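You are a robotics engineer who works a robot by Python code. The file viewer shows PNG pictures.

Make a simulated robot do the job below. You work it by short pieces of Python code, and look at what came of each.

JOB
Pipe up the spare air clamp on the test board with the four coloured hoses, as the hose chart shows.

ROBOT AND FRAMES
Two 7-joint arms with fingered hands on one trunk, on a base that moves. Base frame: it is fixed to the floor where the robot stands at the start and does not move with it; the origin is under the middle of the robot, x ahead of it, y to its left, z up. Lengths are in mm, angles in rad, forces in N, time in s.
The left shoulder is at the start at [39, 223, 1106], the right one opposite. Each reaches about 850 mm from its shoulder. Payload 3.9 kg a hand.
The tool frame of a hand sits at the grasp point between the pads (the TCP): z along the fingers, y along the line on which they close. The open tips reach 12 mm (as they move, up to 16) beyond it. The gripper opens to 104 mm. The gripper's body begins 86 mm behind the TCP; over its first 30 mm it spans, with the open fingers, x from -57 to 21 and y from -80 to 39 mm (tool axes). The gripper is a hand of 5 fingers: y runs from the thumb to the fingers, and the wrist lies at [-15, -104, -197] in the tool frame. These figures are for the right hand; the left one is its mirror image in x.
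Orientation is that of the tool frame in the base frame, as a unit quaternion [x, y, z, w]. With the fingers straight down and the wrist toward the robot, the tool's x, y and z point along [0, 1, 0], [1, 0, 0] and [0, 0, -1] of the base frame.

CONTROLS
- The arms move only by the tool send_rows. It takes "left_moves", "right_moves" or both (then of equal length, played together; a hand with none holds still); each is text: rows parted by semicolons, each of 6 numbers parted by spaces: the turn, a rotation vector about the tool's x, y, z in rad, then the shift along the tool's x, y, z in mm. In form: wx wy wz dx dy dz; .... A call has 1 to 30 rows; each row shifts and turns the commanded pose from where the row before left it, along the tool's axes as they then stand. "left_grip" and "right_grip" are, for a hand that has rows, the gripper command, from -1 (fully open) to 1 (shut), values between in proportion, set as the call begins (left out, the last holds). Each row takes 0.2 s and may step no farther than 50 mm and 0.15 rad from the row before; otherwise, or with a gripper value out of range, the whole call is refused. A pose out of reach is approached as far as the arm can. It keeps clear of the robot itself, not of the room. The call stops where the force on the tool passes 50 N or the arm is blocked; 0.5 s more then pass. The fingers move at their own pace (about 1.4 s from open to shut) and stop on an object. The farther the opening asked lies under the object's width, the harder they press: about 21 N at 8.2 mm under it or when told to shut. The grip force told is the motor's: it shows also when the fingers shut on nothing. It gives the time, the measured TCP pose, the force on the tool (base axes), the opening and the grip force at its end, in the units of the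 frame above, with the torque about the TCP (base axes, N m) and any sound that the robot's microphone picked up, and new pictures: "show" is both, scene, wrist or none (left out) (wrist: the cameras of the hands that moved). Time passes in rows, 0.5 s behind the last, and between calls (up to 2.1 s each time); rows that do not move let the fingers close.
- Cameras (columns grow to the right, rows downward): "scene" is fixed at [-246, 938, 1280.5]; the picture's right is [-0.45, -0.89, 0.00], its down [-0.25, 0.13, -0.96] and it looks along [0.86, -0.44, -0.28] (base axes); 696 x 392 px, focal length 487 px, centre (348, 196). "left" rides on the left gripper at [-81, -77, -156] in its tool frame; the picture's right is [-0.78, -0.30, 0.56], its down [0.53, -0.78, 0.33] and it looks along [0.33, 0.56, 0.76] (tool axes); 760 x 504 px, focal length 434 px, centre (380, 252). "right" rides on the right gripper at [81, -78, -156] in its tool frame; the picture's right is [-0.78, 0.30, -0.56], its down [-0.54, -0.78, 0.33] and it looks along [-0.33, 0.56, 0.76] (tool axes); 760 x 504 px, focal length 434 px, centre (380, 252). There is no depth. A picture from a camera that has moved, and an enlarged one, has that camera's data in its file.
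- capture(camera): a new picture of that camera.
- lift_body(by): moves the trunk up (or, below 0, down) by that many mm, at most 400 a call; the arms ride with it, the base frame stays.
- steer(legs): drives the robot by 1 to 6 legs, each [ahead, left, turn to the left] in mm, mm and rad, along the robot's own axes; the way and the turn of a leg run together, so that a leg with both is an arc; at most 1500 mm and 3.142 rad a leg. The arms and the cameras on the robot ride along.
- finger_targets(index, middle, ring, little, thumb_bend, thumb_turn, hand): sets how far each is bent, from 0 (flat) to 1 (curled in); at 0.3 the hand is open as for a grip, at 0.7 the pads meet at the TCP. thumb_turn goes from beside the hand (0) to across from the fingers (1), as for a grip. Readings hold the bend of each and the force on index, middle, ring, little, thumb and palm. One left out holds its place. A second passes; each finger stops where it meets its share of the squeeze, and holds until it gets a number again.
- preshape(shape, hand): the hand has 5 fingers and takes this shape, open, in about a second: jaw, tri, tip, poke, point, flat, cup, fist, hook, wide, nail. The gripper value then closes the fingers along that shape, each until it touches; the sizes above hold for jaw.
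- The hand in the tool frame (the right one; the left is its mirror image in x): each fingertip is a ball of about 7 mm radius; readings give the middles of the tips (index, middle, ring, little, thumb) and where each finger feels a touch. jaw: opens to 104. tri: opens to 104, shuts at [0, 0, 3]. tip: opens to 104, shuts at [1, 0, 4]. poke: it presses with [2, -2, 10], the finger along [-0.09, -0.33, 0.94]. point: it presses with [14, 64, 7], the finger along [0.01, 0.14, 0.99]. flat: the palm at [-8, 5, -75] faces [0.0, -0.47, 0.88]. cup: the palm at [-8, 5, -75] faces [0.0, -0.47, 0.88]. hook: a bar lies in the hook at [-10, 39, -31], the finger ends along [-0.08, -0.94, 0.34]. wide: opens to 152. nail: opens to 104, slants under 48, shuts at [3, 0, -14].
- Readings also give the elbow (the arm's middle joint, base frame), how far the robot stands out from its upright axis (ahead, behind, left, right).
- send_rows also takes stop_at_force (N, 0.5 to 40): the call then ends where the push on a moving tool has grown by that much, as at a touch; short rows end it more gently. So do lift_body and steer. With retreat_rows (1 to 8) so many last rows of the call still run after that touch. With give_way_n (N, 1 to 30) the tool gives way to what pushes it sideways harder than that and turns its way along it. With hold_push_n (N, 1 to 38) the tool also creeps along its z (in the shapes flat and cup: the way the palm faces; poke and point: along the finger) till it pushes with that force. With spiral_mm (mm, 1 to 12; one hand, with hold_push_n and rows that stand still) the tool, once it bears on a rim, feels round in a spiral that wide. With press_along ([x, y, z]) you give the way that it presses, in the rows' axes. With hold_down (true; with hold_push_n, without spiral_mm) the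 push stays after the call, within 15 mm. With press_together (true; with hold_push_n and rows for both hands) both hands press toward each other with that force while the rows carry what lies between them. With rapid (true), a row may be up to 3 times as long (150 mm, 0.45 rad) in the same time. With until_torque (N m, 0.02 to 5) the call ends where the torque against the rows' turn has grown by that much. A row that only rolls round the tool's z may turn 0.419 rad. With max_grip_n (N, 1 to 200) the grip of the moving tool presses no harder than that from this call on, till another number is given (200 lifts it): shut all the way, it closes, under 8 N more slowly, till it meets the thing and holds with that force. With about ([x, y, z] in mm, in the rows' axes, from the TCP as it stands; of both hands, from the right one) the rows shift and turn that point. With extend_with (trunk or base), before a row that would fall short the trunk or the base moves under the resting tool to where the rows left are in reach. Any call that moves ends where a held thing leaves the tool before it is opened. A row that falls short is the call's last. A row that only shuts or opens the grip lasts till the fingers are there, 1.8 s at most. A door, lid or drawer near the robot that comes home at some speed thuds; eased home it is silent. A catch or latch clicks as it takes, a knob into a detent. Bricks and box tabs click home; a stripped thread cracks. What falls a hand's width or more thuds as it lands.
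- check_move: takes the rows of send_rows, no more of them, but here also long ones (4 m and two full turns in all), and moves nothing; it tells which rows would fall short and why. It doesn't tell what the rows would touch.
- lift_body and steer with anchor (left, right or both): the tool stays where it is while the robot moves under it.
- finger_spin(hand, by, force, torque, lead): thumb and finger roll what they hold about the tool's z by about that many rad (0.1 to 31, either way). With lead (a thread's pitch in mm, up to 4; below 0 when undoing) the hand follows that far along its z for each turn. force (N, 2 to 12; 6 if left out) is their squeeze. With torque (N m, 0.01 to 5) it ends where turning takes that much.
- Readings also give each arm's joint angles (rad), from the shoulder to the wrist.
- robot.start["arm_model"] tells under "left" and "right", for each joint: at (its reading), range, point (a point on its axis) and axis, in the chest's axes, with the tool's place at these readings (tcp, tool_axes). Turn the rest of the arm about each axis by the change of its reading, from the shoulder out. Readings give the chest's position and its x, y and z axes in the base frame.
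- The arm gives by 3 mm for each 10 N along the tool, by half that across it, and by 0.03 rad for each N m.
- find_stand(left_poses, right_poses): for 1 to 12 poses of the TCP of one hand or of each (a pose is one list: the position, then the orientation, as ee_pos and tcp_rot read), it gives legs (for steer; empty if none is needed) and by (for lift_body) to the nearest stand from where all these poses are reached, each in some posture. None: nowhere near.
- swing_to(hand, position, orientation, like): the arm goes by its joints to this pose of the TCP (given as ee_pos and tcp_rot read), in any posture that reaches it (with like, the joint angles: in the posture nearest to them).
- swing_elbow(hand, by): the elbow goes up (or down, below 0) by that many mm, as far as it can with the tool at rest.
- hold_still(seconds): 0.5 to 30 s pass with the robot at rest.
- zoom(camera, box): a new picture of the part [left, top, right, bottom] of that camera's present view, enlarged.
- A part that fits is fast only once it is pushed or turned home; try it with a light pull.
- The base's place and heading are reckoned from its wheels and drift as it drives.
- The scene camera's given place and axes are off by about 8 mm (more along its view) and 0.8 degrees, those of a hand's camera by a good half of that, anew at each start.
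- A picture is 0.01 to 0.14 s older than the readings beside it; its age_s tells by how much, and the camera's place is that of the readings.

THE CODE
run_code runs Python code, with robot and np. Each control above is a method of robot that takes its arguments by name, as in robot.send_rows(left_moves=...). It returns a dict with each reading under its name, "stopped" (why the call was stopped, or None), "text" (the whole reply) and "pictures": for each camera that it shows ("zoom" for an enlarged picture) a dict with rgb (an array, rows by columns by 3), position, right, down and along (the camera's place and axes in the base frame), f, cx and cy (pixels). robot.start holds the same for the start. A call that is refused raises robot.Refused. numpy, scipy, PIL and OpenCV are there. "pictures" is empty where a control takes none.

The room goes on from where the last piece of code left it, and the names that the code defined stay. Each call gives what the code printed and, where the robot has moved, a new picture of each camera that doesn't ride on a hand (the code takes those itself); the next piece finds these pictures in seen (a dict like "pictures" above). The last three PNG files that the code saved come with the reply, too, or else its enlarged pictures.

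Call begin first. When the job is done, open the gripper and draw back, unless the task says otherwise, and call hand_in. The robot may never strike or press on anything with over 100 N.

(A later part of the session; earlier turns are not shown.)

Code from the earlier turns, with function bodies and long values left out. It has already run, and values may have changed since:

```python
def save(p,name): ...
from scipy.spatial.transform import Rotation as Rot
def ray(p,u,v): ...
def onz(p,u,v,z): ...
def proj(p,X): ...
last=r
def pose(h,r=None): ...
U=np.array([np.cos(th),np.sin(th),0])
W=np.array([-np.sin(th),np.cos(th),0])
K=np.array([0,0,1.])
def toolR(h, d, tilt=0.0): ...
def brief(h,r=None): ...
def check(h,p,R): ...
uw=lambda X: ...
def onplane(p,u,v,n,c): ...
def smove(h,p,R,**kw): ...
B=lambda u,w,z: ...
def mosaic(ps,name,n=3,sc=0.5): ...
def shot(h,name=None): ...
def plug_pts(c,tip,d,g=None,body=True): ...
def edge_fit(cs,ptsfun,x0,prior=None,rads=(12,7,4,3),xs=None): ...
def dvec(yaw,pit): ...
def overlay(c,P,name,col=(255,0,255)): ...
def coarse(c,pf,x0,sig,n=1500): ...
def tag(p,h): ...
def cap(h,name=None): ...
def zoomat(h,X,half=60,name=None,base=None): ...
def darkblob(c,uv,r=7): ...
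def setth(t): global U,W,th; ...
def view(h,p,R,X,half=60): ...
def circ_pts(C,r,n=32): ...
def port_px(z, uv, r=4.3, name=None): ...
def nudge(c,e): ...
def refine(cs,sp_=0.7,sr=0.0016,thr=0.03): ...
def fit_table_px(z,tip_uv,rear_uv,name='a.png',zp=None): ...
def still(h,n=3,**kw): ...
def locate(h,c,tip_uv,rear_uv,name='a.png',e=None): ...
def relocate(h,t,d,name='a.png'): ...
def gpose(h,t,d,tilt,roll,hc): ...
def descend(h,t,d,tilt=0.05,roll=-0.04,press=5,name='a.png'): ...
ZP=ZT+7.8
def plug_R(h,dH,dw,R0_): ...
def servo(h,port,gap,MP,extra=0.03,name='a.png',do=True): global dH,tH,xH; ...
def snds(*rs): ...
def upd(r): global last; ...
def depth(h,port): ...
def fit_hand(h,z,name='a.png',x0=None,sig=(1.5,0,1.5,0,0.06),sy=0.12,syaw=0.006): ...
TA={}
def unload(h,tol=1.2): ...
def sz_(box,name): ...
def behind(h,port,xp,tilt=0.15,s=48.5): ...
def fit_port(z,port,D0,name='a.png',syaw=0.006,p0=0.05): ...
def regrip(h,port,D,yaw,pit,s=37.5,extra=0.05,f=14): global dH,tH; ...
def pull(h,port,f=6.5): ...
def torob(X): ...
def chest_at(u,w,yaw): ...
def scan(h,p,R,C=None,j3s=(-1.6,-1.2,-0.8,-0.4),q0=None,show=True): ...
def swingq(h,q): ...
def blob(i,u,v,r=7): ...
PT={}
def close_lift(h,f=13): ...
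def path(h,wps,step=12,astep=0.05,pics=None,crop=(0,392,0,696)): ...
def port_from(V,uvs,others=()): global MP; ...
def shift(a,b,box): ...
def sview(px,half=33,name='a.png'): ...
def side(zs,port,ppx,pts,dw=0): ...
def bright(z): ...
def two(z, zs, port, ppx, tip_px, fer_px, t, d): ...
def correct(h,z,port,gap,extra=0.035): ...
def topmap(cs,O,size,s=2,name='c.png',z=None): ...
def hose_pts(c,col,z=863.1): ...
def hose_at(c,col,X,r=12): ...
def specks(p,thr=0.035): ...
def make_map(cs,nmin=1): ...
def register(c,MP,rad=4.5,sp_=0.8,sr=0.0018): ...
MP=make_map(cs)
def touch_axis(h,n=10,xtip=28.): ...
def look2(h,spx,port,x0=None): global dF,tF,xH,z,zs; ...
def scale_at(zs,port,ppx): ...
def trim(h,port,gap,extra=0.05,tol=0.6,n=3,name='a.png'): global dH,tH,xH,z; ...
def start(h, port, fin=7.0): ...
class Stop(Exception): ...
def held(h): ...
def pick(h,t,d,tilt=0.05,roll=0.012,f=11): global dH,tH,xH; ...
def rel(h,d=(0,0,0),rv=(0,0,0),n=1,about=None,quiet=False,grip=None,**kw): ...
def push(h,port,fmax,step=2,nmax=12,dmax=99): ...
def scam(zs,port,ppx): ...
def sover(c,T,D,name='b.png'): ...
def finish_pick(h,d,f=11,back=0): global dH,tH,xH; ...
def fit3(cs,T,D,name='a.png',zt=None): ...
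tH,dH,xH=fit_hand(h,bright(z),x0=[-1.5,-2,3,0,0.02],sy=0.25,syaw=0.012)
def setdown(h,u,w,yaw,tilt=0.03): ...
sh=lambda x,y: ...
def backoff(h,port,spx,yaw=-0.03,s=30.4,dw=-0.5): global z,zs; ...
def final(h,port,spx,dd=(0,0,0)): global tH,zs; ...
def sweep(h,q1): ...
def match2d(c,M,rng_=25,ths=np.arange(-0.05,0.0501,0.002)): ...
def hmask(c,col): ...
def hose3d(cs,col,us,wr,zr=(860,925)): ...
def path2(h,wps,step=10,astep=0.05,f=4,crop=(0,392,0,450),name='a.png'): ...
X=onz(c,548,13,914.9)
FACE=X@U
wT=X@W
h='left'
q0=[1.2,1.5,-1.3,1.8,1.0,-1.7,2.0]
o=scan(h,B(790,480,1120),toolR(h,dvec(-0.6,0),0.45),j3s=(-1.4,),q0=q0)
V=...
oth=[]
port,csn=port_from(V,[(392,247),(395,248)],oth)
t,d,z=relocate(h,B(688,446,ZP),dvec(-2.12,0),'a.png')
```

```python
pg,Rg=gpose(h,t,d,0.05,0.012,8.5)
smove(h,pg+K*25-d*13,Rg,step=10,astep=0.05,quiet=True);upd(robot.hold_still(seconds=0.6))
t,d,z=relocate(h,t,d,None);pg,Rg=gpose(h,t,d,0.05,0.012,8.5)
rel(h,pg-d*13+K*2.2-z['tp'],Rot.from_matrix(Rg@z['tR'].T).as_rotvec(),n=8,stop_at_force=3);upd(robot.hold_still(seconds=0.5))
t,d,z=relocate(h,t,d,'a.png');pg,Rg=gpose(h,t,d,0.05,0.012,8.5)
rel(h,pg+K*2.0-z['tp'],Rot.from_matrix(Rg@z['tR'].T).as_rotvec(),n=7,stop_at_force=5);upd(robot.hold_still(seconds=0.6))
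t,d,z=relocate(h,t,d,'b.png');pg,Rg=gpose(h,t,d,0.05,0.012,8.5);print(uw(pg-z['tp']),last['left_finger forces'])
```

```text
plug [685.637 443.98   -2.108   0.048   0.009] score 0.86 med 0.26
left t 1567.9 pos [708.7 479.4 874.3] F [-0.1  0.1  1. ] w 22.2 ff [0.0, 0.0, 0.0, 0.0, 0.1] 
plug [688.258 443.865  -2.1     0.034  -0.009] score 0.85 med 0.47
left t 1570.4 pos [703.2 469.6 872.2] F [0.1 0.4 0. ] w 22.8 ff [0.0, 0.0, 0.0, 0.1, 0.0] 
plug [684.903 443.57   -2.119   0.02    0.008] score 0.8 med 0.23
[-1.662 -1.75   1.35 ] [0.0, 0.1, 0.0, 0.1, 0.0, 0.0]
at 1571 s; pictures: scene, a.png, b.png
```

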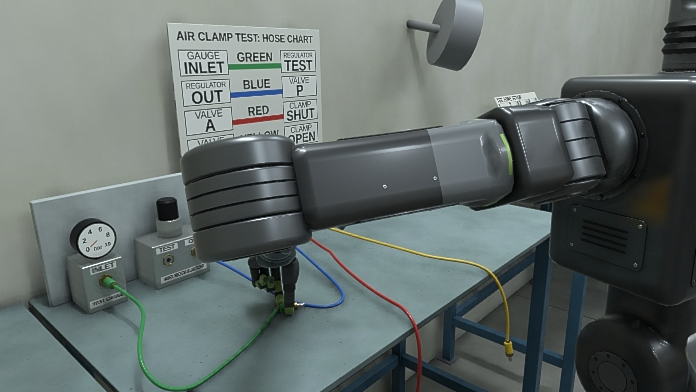

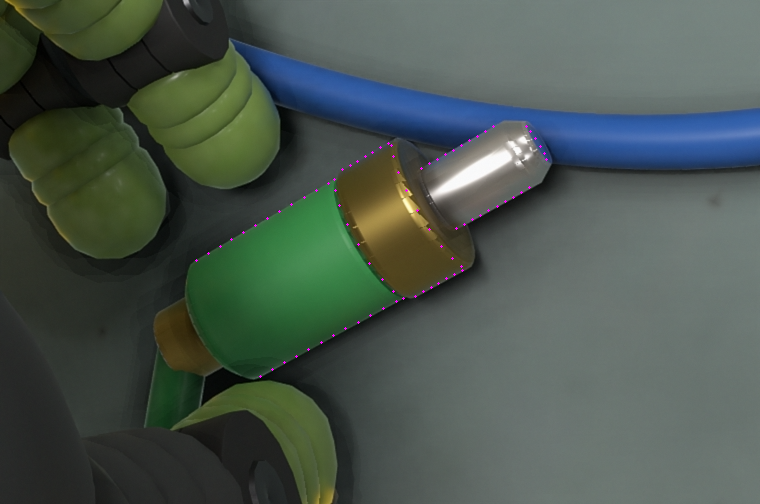

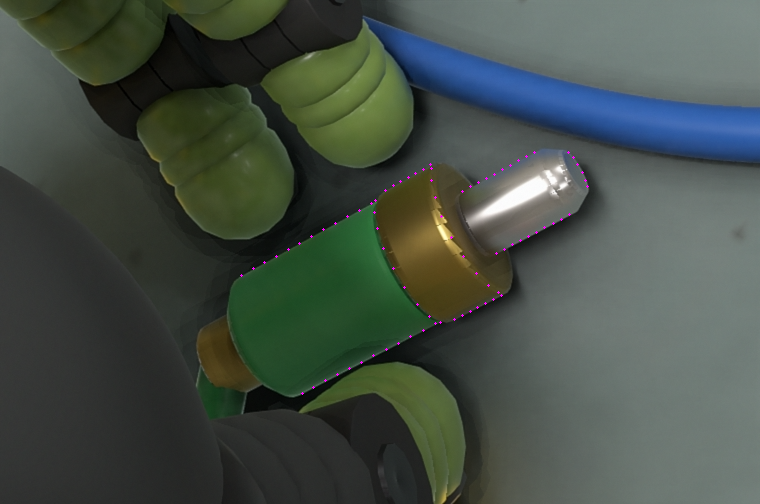

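```python
rel(h,d*1.7,n=2,quiet=True)
z=finish_pick(h,d,back=8)
```

```text
NEW stopped in row 6 (left hand) the force on the tool changed by as much as was asked; the commanded pose now lies on the row's line, as far along as the tool got
left t 1573.6 pos [701.9 465.8 872.5] F [0.5 0.6 2.4] w 22.0 ff [0.1, 2.4, 0.1, 0.0, 0.1] stopped in row 6 (left hand): the force on the tool changed by as much as was asked; the commanded pose now lies on the row's line, as far along as the tool got
left t 1574.5 pos [702.2 468.4 872.2] Fm [0.4 0.5 2.1] w 21.9 ff [0.0, 1.4, 0.0, 0.0, 0.0] [None, [12.0, 16.8, 11.8], None, None, None] 
  press 2.87 [0.0, 3.3, 0.1, 0.1, 0.0, 0.0]
  press 4.88 [0.0, 4.7, 0.0, 0.0, 0.0, 0.1]
  press 6.06 [0.0, 7.0, 0.0, 0.1, 0.0, 0.1]
left t 1580.7 pos [703.5 467.1 872.1] Fm [ 0.9 -0.3  5.8] w 10.8 ff [7.2, 4.4, 0.0, 0.1, 7.0] [[-6.6, 10.4, 8.8], [9.2, 6.5, 5.0], None, None, [0.1, -8.4, 3.1]] 
left t 1581.4 pos [703.2 467.  871.9] Fm [ 0.3 -0.5  5.2] w 11.7 ff [5.2, 7.7, 0.0, 0.0, 12.5] [[-7.8, 6.8, 4.0], [11.1, 7.2, 5.6], None, None, [-1.0, -9.4, 4.9]] 
left t 1583.9 pos [706.5 473.5 878.8] Fm [ 0.1 -0.1 -0.1] w 10.7 ff [5.2, 5.5, 0.0, 0.0, 10.5] [[-8.3, 7.1, 4.3], [9.3, 6.9, 3.4], None, None, [0.6, -7.8, 3.8]] 
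[[-9.4, 11.6, 3.8], [8.9, 11.1, 4.1], [26.0, -3.7, -66.3], [36.5, -5.2, -71.0], [-0.1, -12.4, 3.3]]
touch [[-9.0, 6.6, 3.8], [9.1, 6.9, 4.1], [0.1, -7.8, 2.9]] y -0.6 yaw -0.027 pen -0.17 z 3.6
in hand [ 0.803 -0.001  3.861 -0.03  -0.078] score 0.66 med 0.22 tip [-30.088  -0.936   1.439]
at 1586 s; pictures: scene, a.png
```

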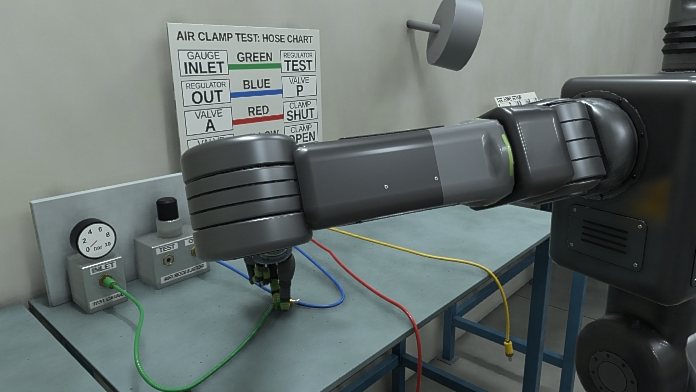

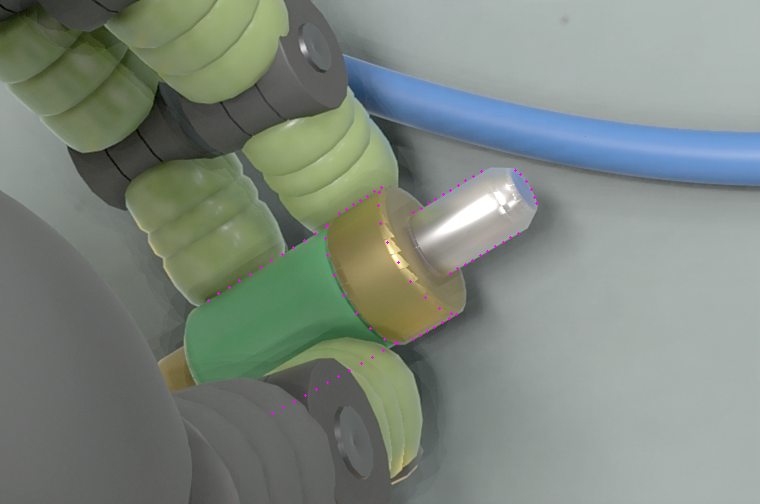

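```python
port=PT['TEST'];spx=(175,261)
smove(h,B(730,505,915),toolR(h,dvec(-1.9,0),0.05),step=14,astep=0.08,quiet=True);held(h)
smove(h,B(868,575,915),toolR(h,dvec(-1.6,0),0.05),step=16,astep=0.08);held(h)
upd(robot.hold_still(seconds=0.6))
zs=sview((182,272),name='b.png')
c=shot(h);e=register(c,MP);z=nudge(zoomat(h,pose(h)[0]-W*12,65,None,c),e)
TA[h]=touch_axis(h,n=3,xtip=30)
tF,dF,xH=fit_hand(h,bright(z),x0=xH,sy=0.25,syaw=0.012)
```

```text
left t 1589.7 pos [614.7, 843.1, 912.9] F [-0.7, 0.6, -0.8] w 10.7 g 11.0 ff [5.1, 5.3, 0.0, 0.0, 10.4, 0.0] q [1.227, 1.332, -1.335, 1.4, 1.255, -0.817, 0.506] stop: None
reg 29 of 63 [-0.4  1.4  0.5  0.5  0.2 -1. ] med 0.15
touch [[-9.0, 6.8, 4.3], [8.9, 6.0, 4.0], [-0.1, -8.3, 3.0]] y -1.01 yaw 0.04 pen -0.07 z 3.8
in hand [ 1.62  -0.551  3.017  0.037  0.028] score 0.51 med 0.04 tip [-29.347   0.593   3.878]
at 1592 s; pictures: scene, b.png, a.png
```

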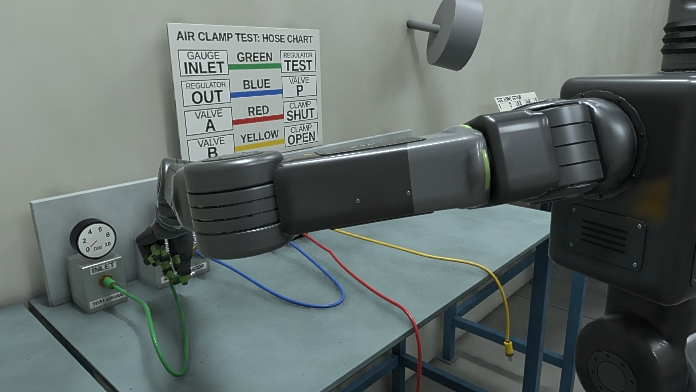

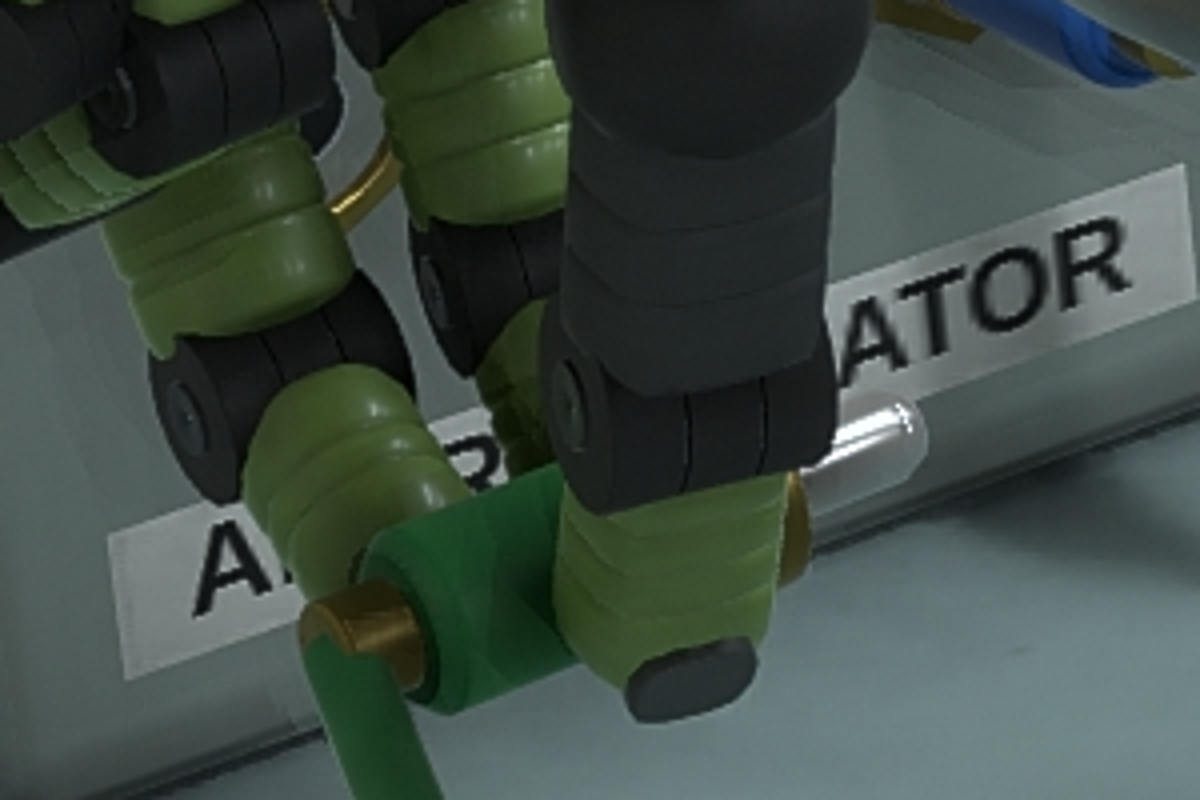

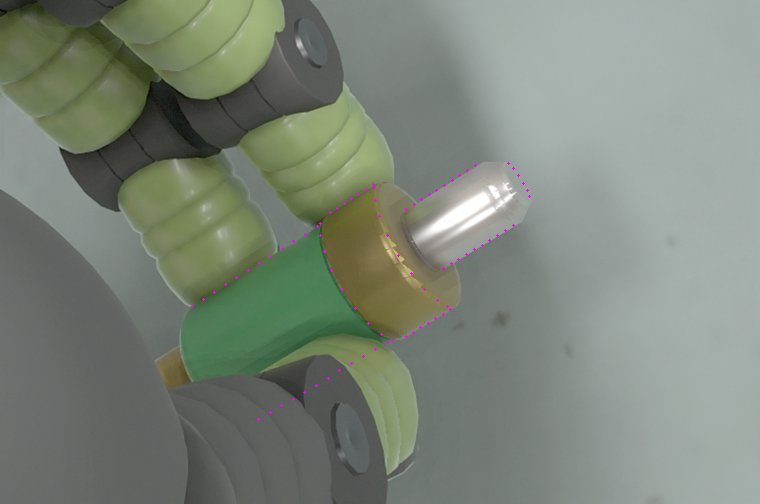

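```python
sc=scam(zs,port,(293,114));b=dict(sc);b['rgb']=np.clip((sc['rgb']/255.)**0.7*270,0,255).astype('u1')
sover(b,z['tp']+z['tR']@tF,z['tR']@dF,'a.png')
t2,d2=two(z,zs,port,(293,114),(912,432),(335,648),tF,dF)
sover(b,z['tp']+z['tR']@t2,z['tR']@d2,'b.png')
```

```text
ferrule px [347. 647.] tip px [902. 437.]
two-view tip [-85.52   -4.869  -2.924] dir [-0.006 -0.999  0.045] tool [-29.548   0.296   3.233] [-1.     0.026  0.004]
ferrule px [348. 651.] tip px [906. 429.]
at 1592 s; pictures: a.png, b.png
```

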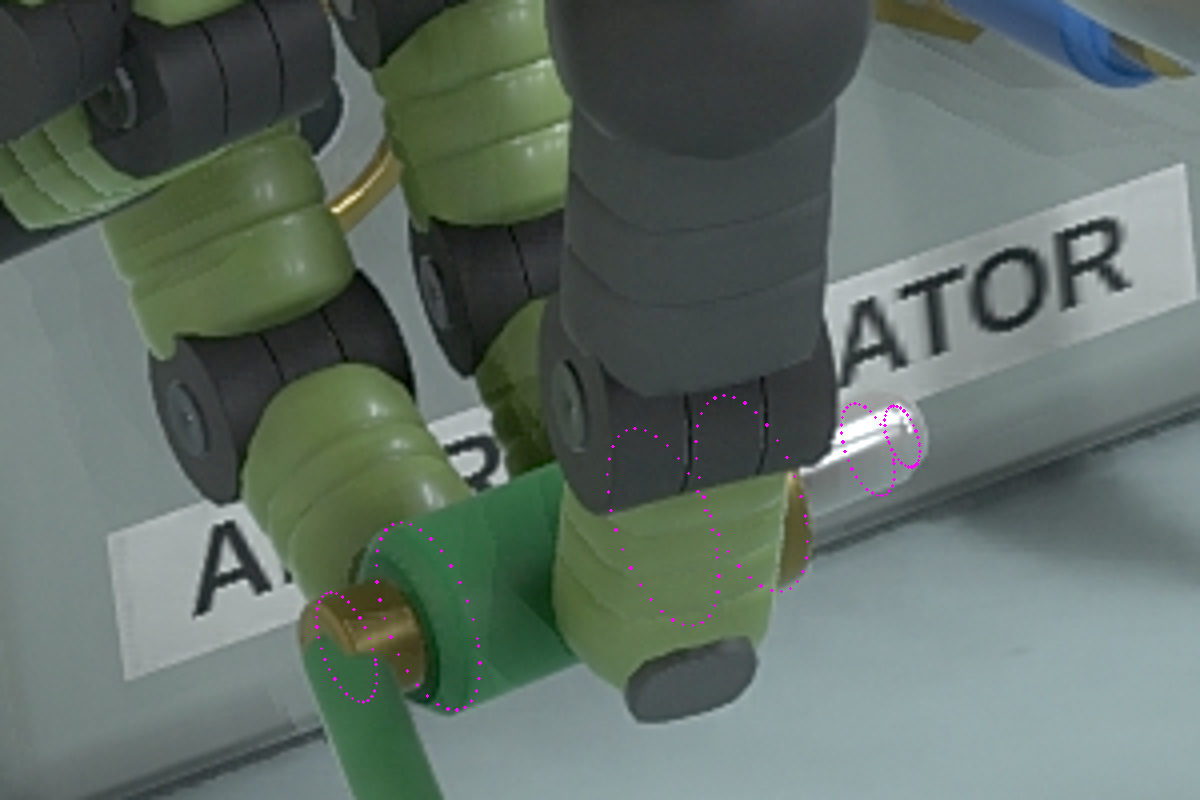

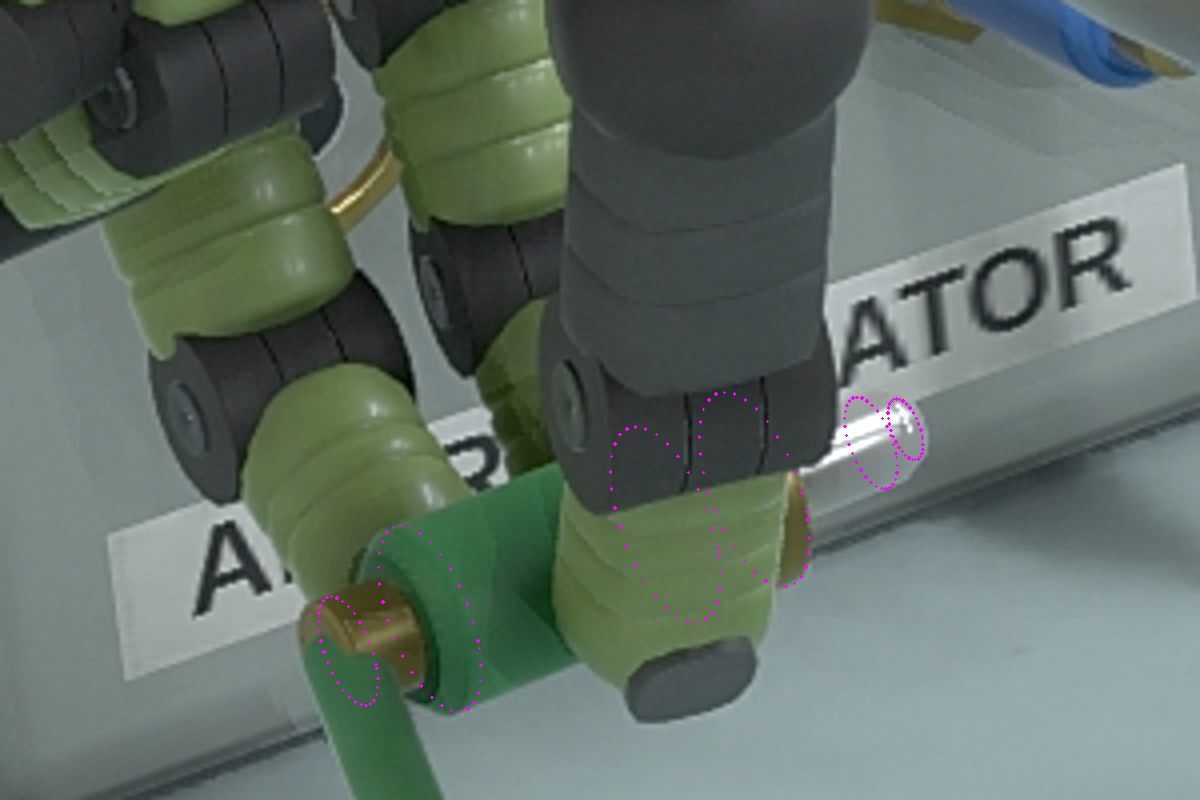

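```python
tH=(t2+tF)/2;dH=(d2+dF)/2;dH/=np.linalg.norm(dH)
Rn=plug_R(h,dH,dvec(-0.006,0.06),toolR(h,dvec(-0.03,0),0.08))
smove(h,B(872,556,918),toolR(h,dvec(-0.6,0),0.08),step=12,astep=0.09,quiet=True)
smove(h,port-U*16-Rn@tH,Rn,step=10,astep=0.08,quiet=True);held(h)
upd(robot.hold_still(seconds=0.5));c=shot(h);e=register(c,MP);z=nudge(zoomat(h,pose(h)[0]+U*12,65,None,c),e)
def reproj(z,tH,dH,name='c.png'):
    # refit in the hand picture, keeping the depth of tip and tail along the tool's z
    tp,tR=z['tp'],z['tR'];cz=(tH-dH*31)[2];pit=np.arcsin(dH[2]);sg=np.sign(dH[0])
    def td(x):
        d=np.array([sg*np.cos(x[2])*np.cos(pit),np.sin(x[2])*np.cos(pit),np.sin(pit)]);return np.array([x[0],x[1],cz])+31*d,d
    pf=lambda c,x: plug_pts(c,tp+tR@td(x)[0],tR@td(x)[1]);c0=tH-dH*31
    x,m=edge_fit([bright(z)],pf,[c0[0],c0[1],np.arcsin(dH[1])],rads=(10,6,4,3),xs=[1,1,.03])
    overlay(bright(z),pf(z,x)[0],name);t,d=td(x);print('refit',t,d,'moved',t-tH);return t,d
tH,dH=reproj(z,tH,dH);print(last['left_touch'])
```

```text
reg 18 of 44 [ 0.9 -0.2 -0.4 -0.2 -1.3  0.8] med 0.09
refit [-29.305   0.313   3.555] [-1.     0.026  0.016] moved [ 0.142 -0.131  0.   ]
[[-9.4, 7.6, 3.8], [8.7, 5.7, 4.0], None, None, [-0.1, -7.5, 3.2]]
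at 1598 s; pictures: scene, c.png
```

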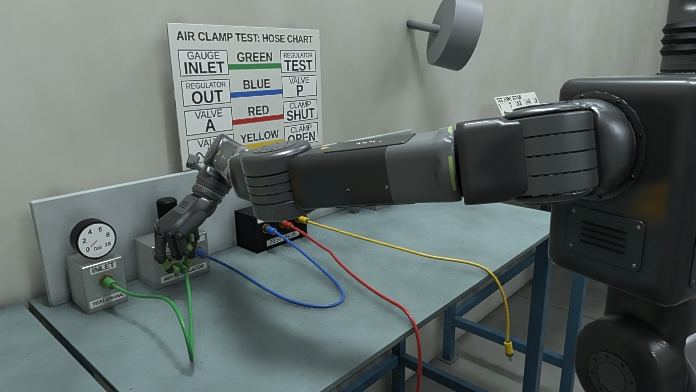

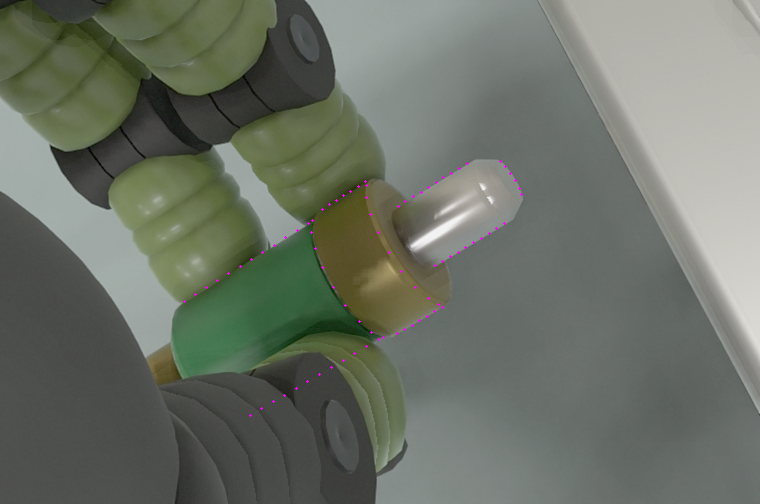

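```python
correct(h,z,port,5,extra=0.06);trim(h,port,5);held(h)
rel(h,U*3,n=2,quiet=True)
ok=start(h,port);print(ok,last['left_touch'])
zs=sview(spx,name='b.png');c=shot(h,'a.png')
```

```text
err [11.288 -0.361 -0.353] rv [-0.001 -0.002  0.01 ]
left t 1598.8 pos [922.7 552.8 917.2] F [-1.2 -0.7  0. ] w 10.7 ff [4.6, 6.2, 0.0, 0.0, 10.5] 
reg 15 of 33 [-0.4  0.  -0.  -0.4  0.9  0.1] med 0.07
   trim err [-0.5  0.5 -0.1] dir [ 0.998 -0.002  0.055]
  depth 0.5 F [ 0.1  0.  -0.6] ff [4.5, 6.8, 0.0, 0.0, 11.2] 
  depth 1.9 F [-0.2  0.3 -0.4] ff [4.5, 6.8, 0.0, 0.1, 11.2] 
  depth 3.3 F [-0.7  0.3 -0.1] ff [4.8, 6.8, 0.0, 0.0, 11.1] 
  depth 3.4 F [-1.5  0.7  0.8] ff [5.0, 6.2, 0.0, 0.0, 10.2] 
  depth 3.7 F [-3.7  1.1  0.7] ff [5.4, 6.2, 0.1, 0.1, 10.4] 
  depth 4.1 F [-4.7  1.4 -0. ] ff [5.4, 6.1, 0.0, 0.0, 10.4] 
True [[-9.1, 7.2, 4.0], [7.7, 5.5, 4.1], None, None, [0.0, -7.6, 3.3]]
at 1607 s; pictures: scene, b.png, a.png
```

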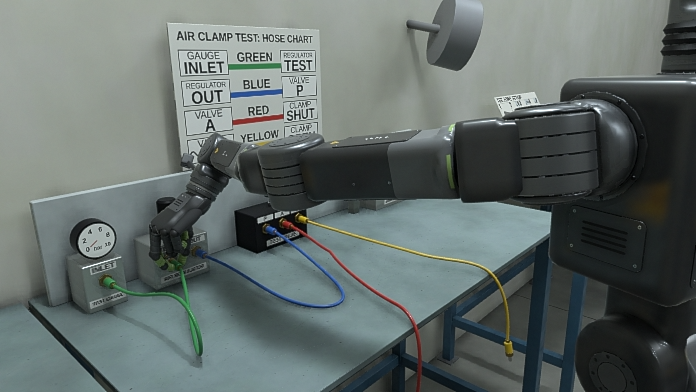

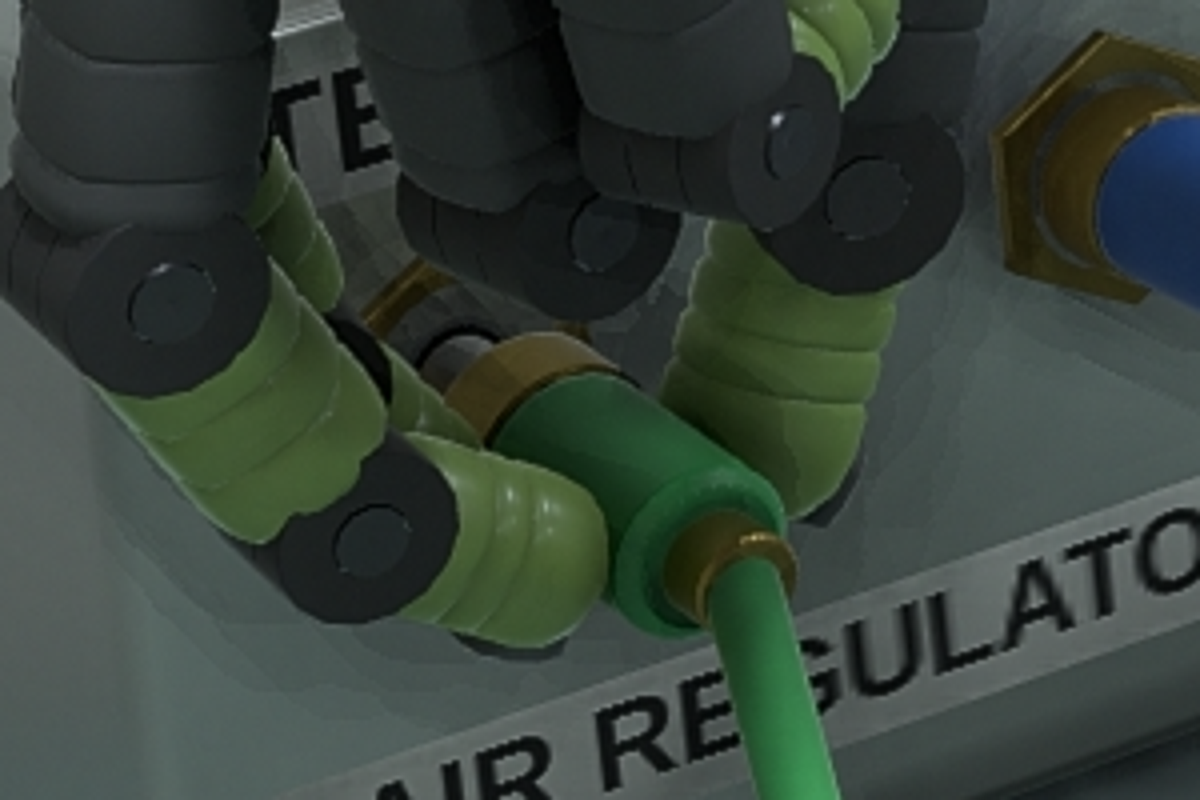

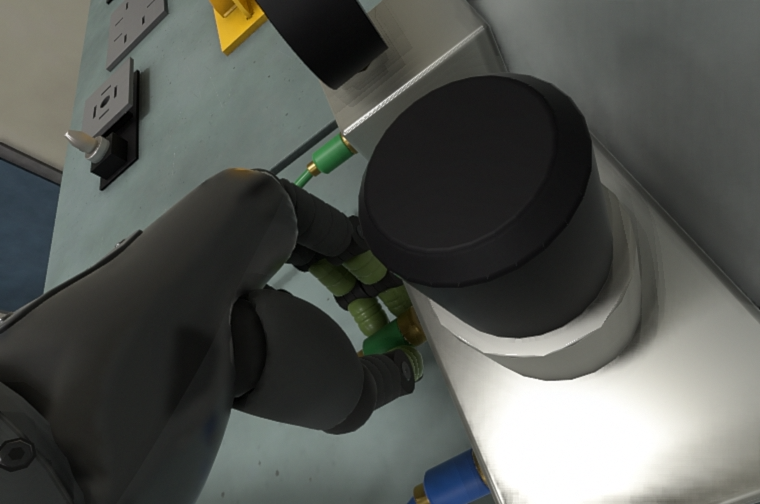

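```python
rel(h,W*0.6,n=1,quiet=True);still(h,4,grip=1,max_grip_n=200)
ok=push(h,port,11.0,step=1.7,nmax=8,dmax=12);print(ok,last['left_touch'])
zs=sview(spx,name='a.png')
```

```text
left t 1608.2 pos [932.  552.2 916.9] Fm [-4.5  0.5  0.7] w 8.1 ff [10.0, 10.2, 0.0, 0.0, 20.2] [[-9.0, 7.9, 3.8], [13.0, 4.7, 4.3], None, None, [-0.7, -9.1, 3.1]] 
  depth 6.6 F [-6.8  0.4  0. ] ff [10.2, 10.9, 0.1, 0.1, 20.5, 0.0] T [0.   0.04 0.01] [] 
  depth 5.1 F [-7.9  0.2 -0.8] ff [9.9, 11.0, 0.0, 0.0, 20.6, 0.0] T [0.02 0.02 0.05] [] 
  depth 6.6 F [-10.5  -0.   -0.9] ff [9.8, 11.5, 0.0, 0.1, 20.8, 0.1] T [0.03 0.06 0.02] [] 
  depth 9.0 F [-9.1  1.4  1. ] ff [10.7, 11.0, 0.1, 0.0, 19.7, 0.1] T [-0.01  0.08  0.11] [] 
  depth 10.6 F [-11.7   1.1   2.4] ff [11.7, 9.5, 0.0, 0.0, 21.2, 0.0] T [-0.03  0.04 -0.02] [] 
False [[-9.8, 6.8, 4.1], [8.8, 7.0, 4.7], None, None, [1.9, -7.0, 3.7]]
at 1615 s; pictures: scene, a.png
```

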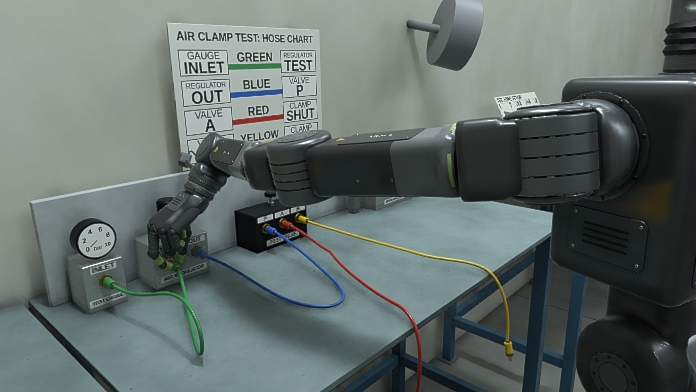

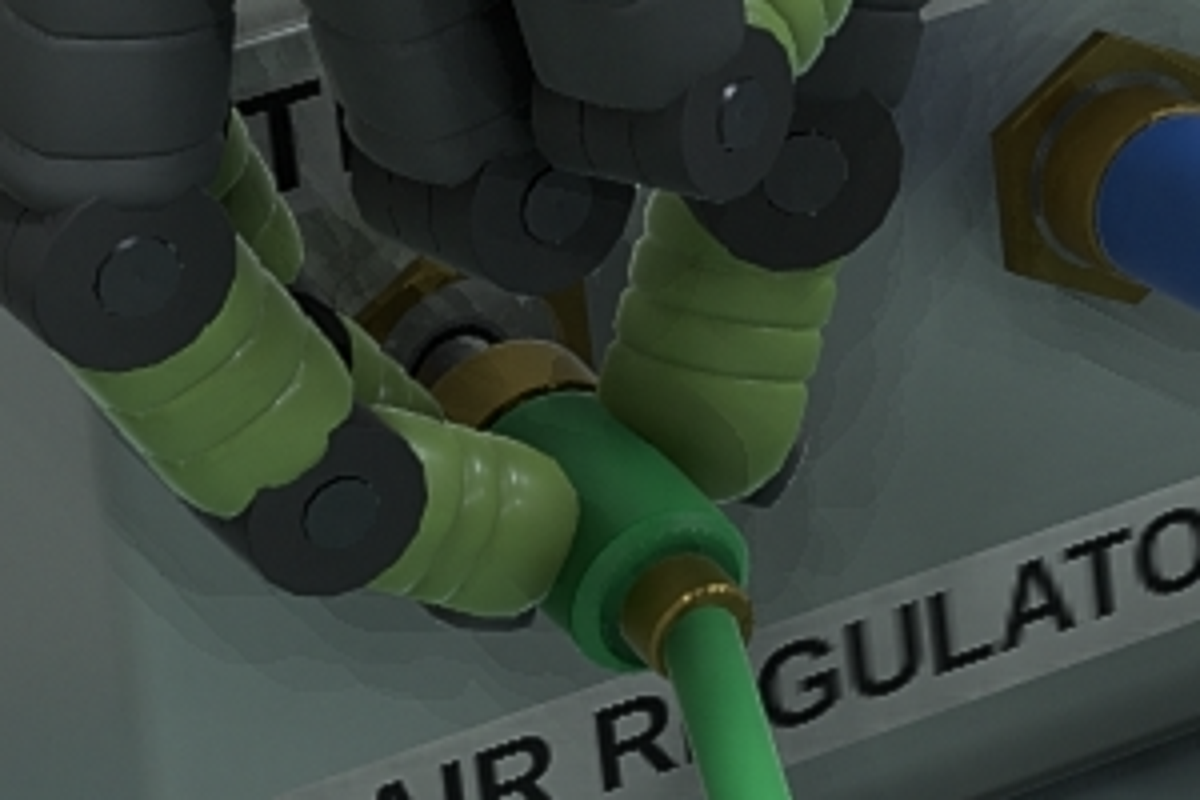

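```python
rel(h,-U*2.5,n=2,grip=1,max_grip_n=9)
still(h,3);print(last['left_fingertips'])
zs=sview(spx,name='b.png')
c=shot(h);e=register(c,MP);z=nudge(zoomat(h,pose(h)[0]+U*5,65,None,c),e);save(bright(z),'a.png');print(uw(z['tp']-port))
```

```text
left t 1615.4 pos [936.  552.8 916.6] F [-8.7  1.2  3. ] w 7.9 ff [6.2, 5.0, 0.0, 0.0, 12.2] 
left t 1616.2 pos [936.  553.  916.6] Fm [-7.8  1.   2.9] w 8.4 ff [6.0, 4.3, 0.0, 0.0, 11.4] [[-8.6, 7.0, 4.8], [8.3, 5.2, 5.3], None, None, [-0.9, -7.8, 5.3]] 
[[-8.9, 12.1, 4.4], [8.2, 10.0, 3.5], [26.0, -3.7, -66.3], [36.5, -5.2, -71.0], [0.0, -13.1, 3.4]]
reg 9 of 25 [-1.  -1.1 -0.3  0.9  0.4  0.5] med 0.14
[-20.437   0.7     2.061]
at 1616 s; pictures: scene, b.png, a.png
```

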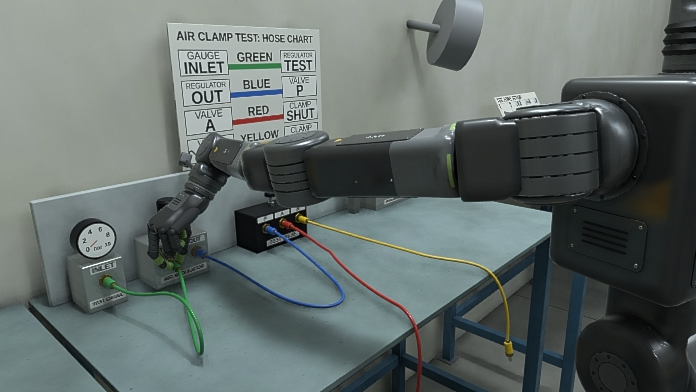

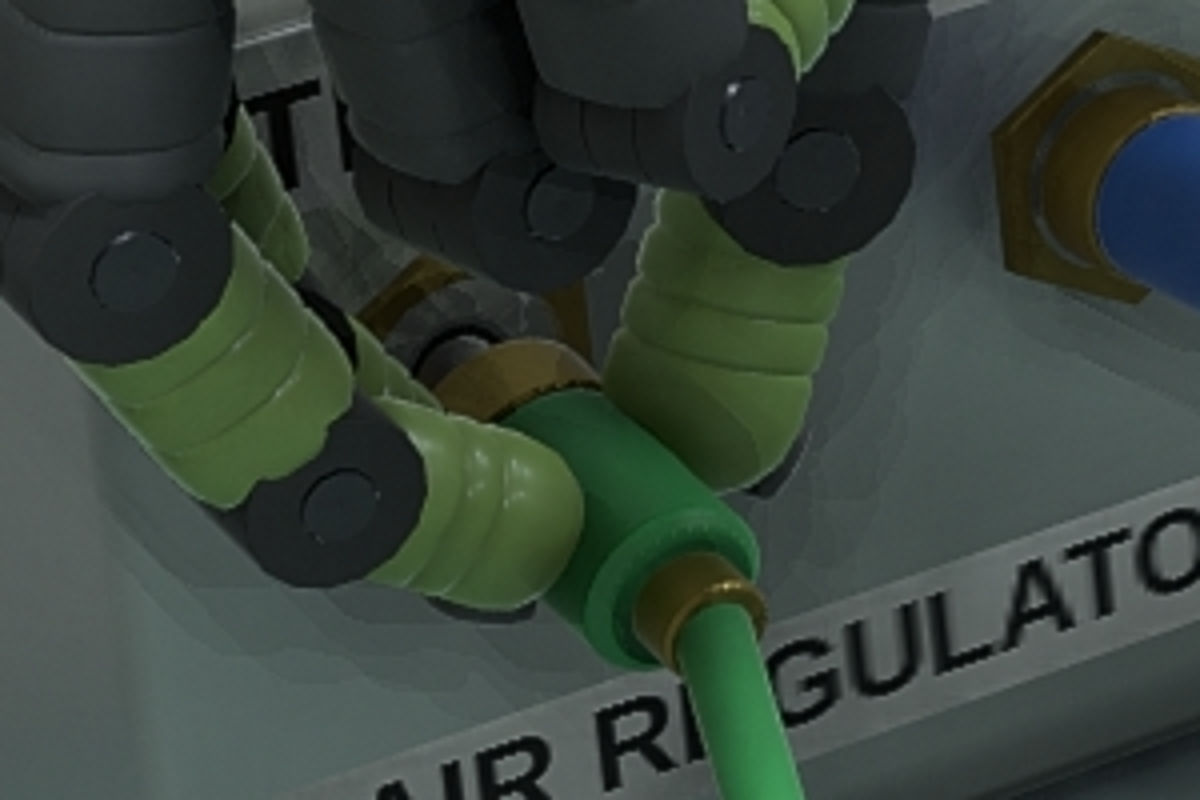

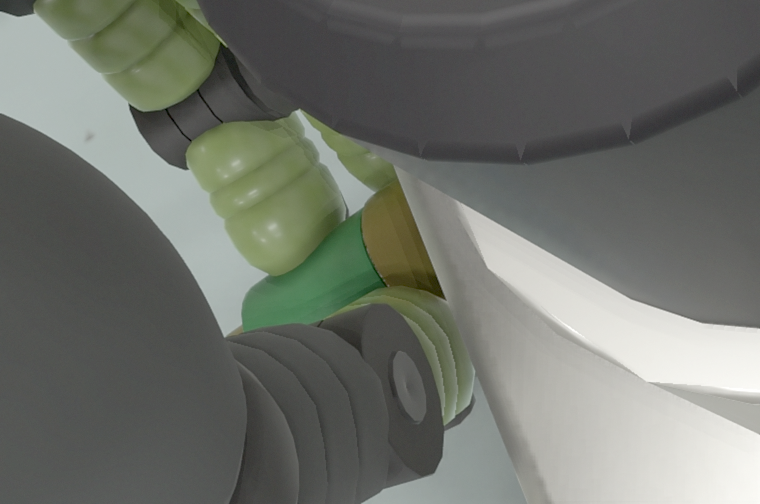

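```python
sc=scam(zs,port,(459,375))
def tail(px,D):
    X=onplane(sc,px[0],px[1],port+U*(D-47.5),U) if False else None
    o,dd=ray(sc,*px);X=o+dd*(((port+U*(D-47.5))-o)@U)/(dd@U);return uw(X-port).round(1)
print('before',tail((748,582),3.5),'now',tail((717,628),3.5),[np.round(proj(sc,port+U*(D-47.5))) for D in (3.5,8,12.5)])
rel(h,K*2.5-U*1.0,n=3);still(h,2)
rel(h,K*2.5-W*0.5,n=3);still(h,2)
zs=sview(spx,name='b.png')
```

```text
before [-44.   -0.6  -5.1] now [-44.    2.4  -8.1] [array([735., 525.]), array([706., 510.]), array([677., 494.])]
left t 1616.9 pos [935.  552.9 918.5] F [-6.8  2.2  0.4] w 8.3 ff [6.0, 3.8, 0.0, 0.1, 10.1] 
left t 1617.4 pos [935.  552.8 918.9] Fm [-6.5  1.4  0.8] w 8.3 ff [5.9, 3.9, 0.0, 0.1, 10.1] [[-9.0, 7.8, 5.5], [7.9, 4.9, 5.3], None, None, [-2.1, -7.9, 4.8]] 
left t 1618.5 pos [935.9 551.6 922. ] F [-3.7  1.3  1.4] w 9.6 ff [5.2, 3.6, 0.0, 0.0, 8.6] 
left t 1618.9 pos [935.9 551.5 922.2] Fm [-3.6  0.5  1.3] w 9.8 ff [5.1, 3.4, 0.0, 0.0, 8.6] [[-8.1, 6.8, 5.6], [7.9, 4.9, 5.5], None, None, [-2.3, -7.0, 4.3]]
at 1619 s; pictures: scene, b.png
```

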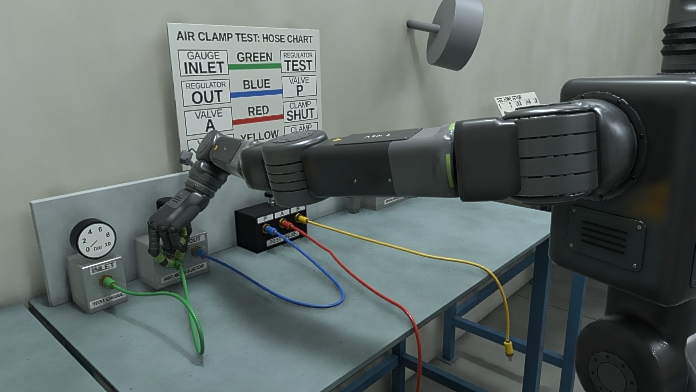

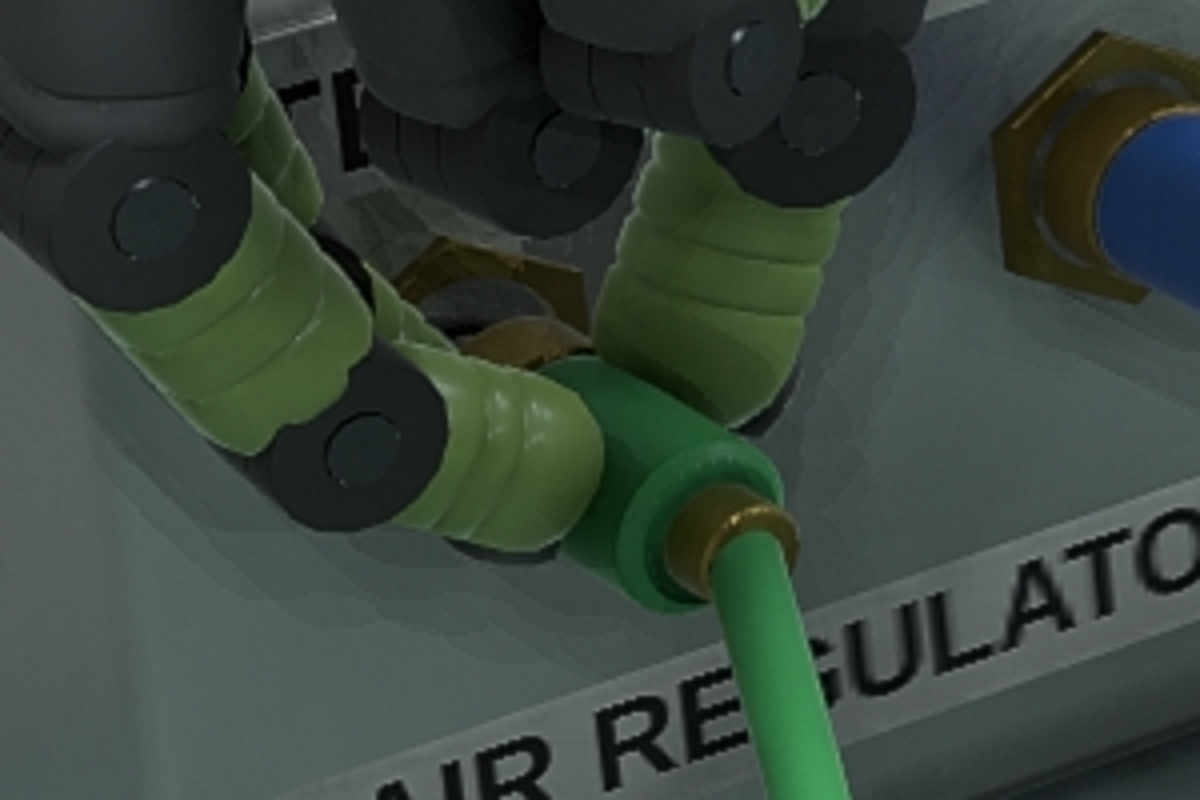

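```python
rel(h,K*1.2+W*0.5+U*1.2,n=2);rel(h,U*1.5,n=2);still(h,2)
zs=sview(spx,name='b.png')
c=shot(h);e=register(c,MP);z=nudge(zoomat(h,pose(h)[0]+U*5,65,None,c),e);print(uw(z['tp']-port))
overlay(bright(z),plug_pts(z,port+U*6,dvec(0,0.05))[0],'a.png')
```

```text
left t 1619.8 pos [937.8 553.1 924.6] F [-2.8  0.1  4.2] w 8.1 ff [3.3, 1.6, 0.0, 0.0, 5.4] 
left t 1620.5 pos [937.5 552.1 925.3] F [-4.4 -0.7  3.6] w 6.8 ff [3.3, 1.2, 0.0, 0.0, 5.5] 
left t 1621.0 pos [937.6 552.  925.3] Fm [-4.4 -0.1  5.2] w 6.8 ff [3.4, 1.4, 0.0, 0.1, 5.4] [[-7.5, 6.6, 7.6], [4.6, 4.6, 9.4], None, None, [-0.3, -7.4, 6.6]] 
reg 10 of 25 [-0.1 -1.   0.  -0.3  0.1  0.1] med 0.09
[-17.348  -0.171   9.921]
at 1621 s; pictures: scene, b.png, a.png
```

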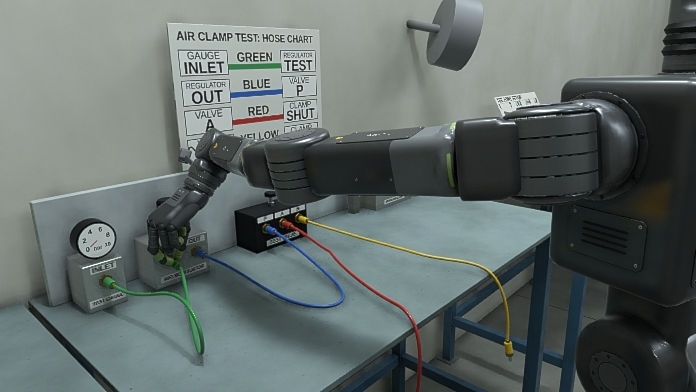

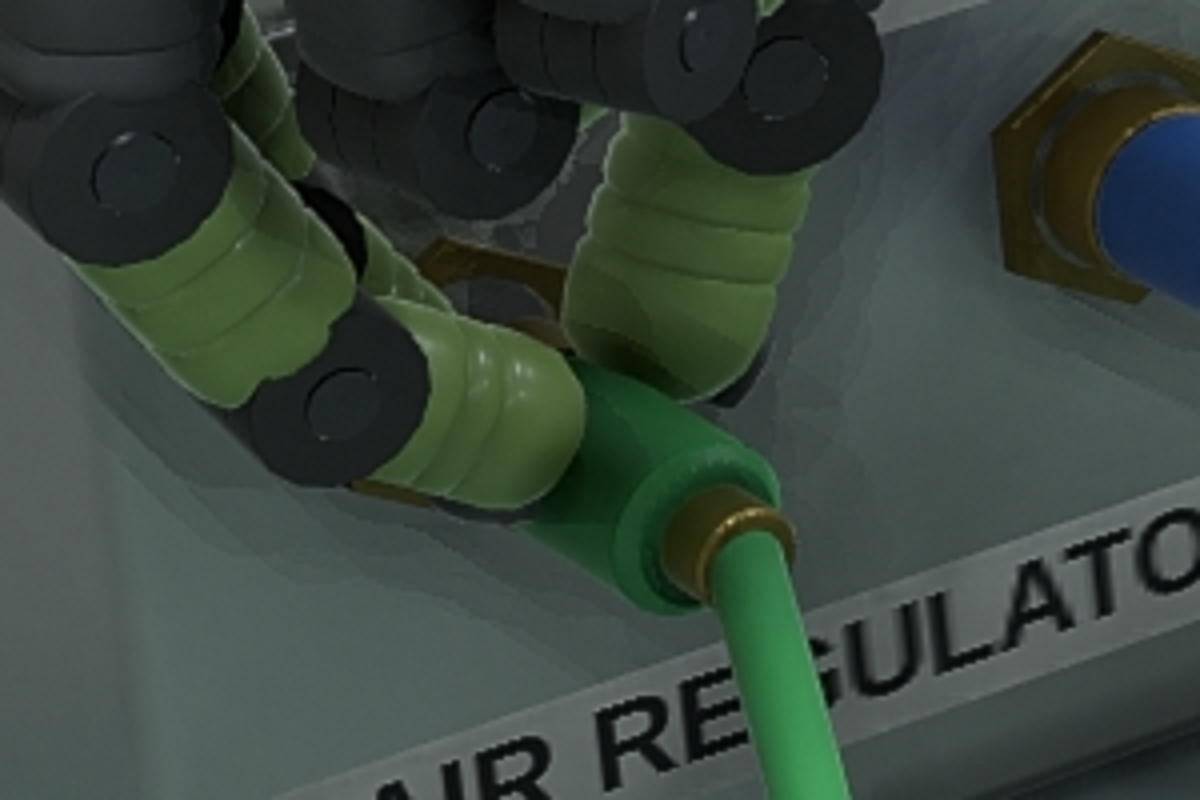

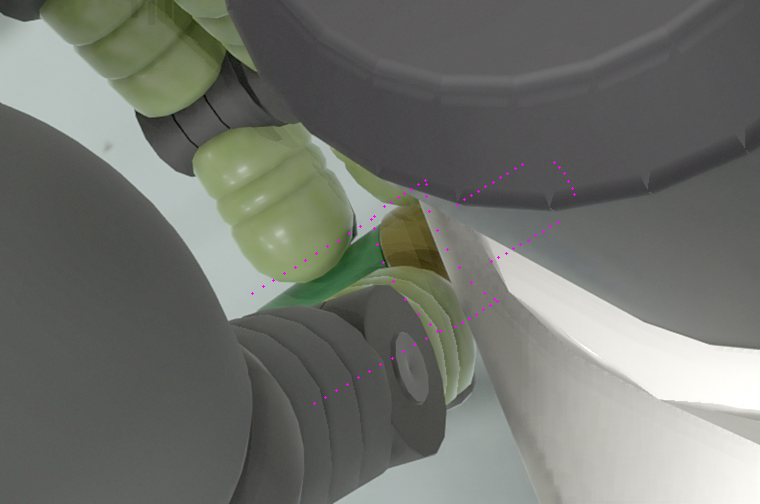

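```python
rel(h,-U*1.5,n=2,grip=0.58);still(h,3)
zs=sview(spx,name='a.png')
smove(h,port-U*27+K*4,toolR(h,dvec(0.0,0),0.09),step=3,astep=0.03,quiet=True);upd(robot.hold_still(seconds=0.6))
zs=sview(spx,name='b.png')
c=shot(h);e=register(c,MP);z=nudge(zoomat(h,pose(h)[0]+U*8,65,None,c),e);print(uw(z['tp']-port))
overlay(bright(z),plug_pts(z,port+U*6,dvec(0,0.06))[0],'c.png')
```

```text
left t 1623.2 pos [938.9 551.9 922.1] F [-2.8  0.4 -0.1] w 24.0 ff [3.0, 0.0, 0.0, 0.0, 0.0] 
left t 1624.1 pos [937.1 551.8 921.4] Fm [-3.2  0.1  0. ] w 22.7 ff [2.8, 0.1, 0.0, 0.0, 0.0] [[-16.9, 27.2, -12.0], None, None, None, None] 
reg 11 of 25 [-0.8 -1.3 -0.  -1.5  0.5  0.8] med 0.11
[-24.992   0.649   4.155]
at 1626 s; pictures: scene, a.png, b.png, c.png
```

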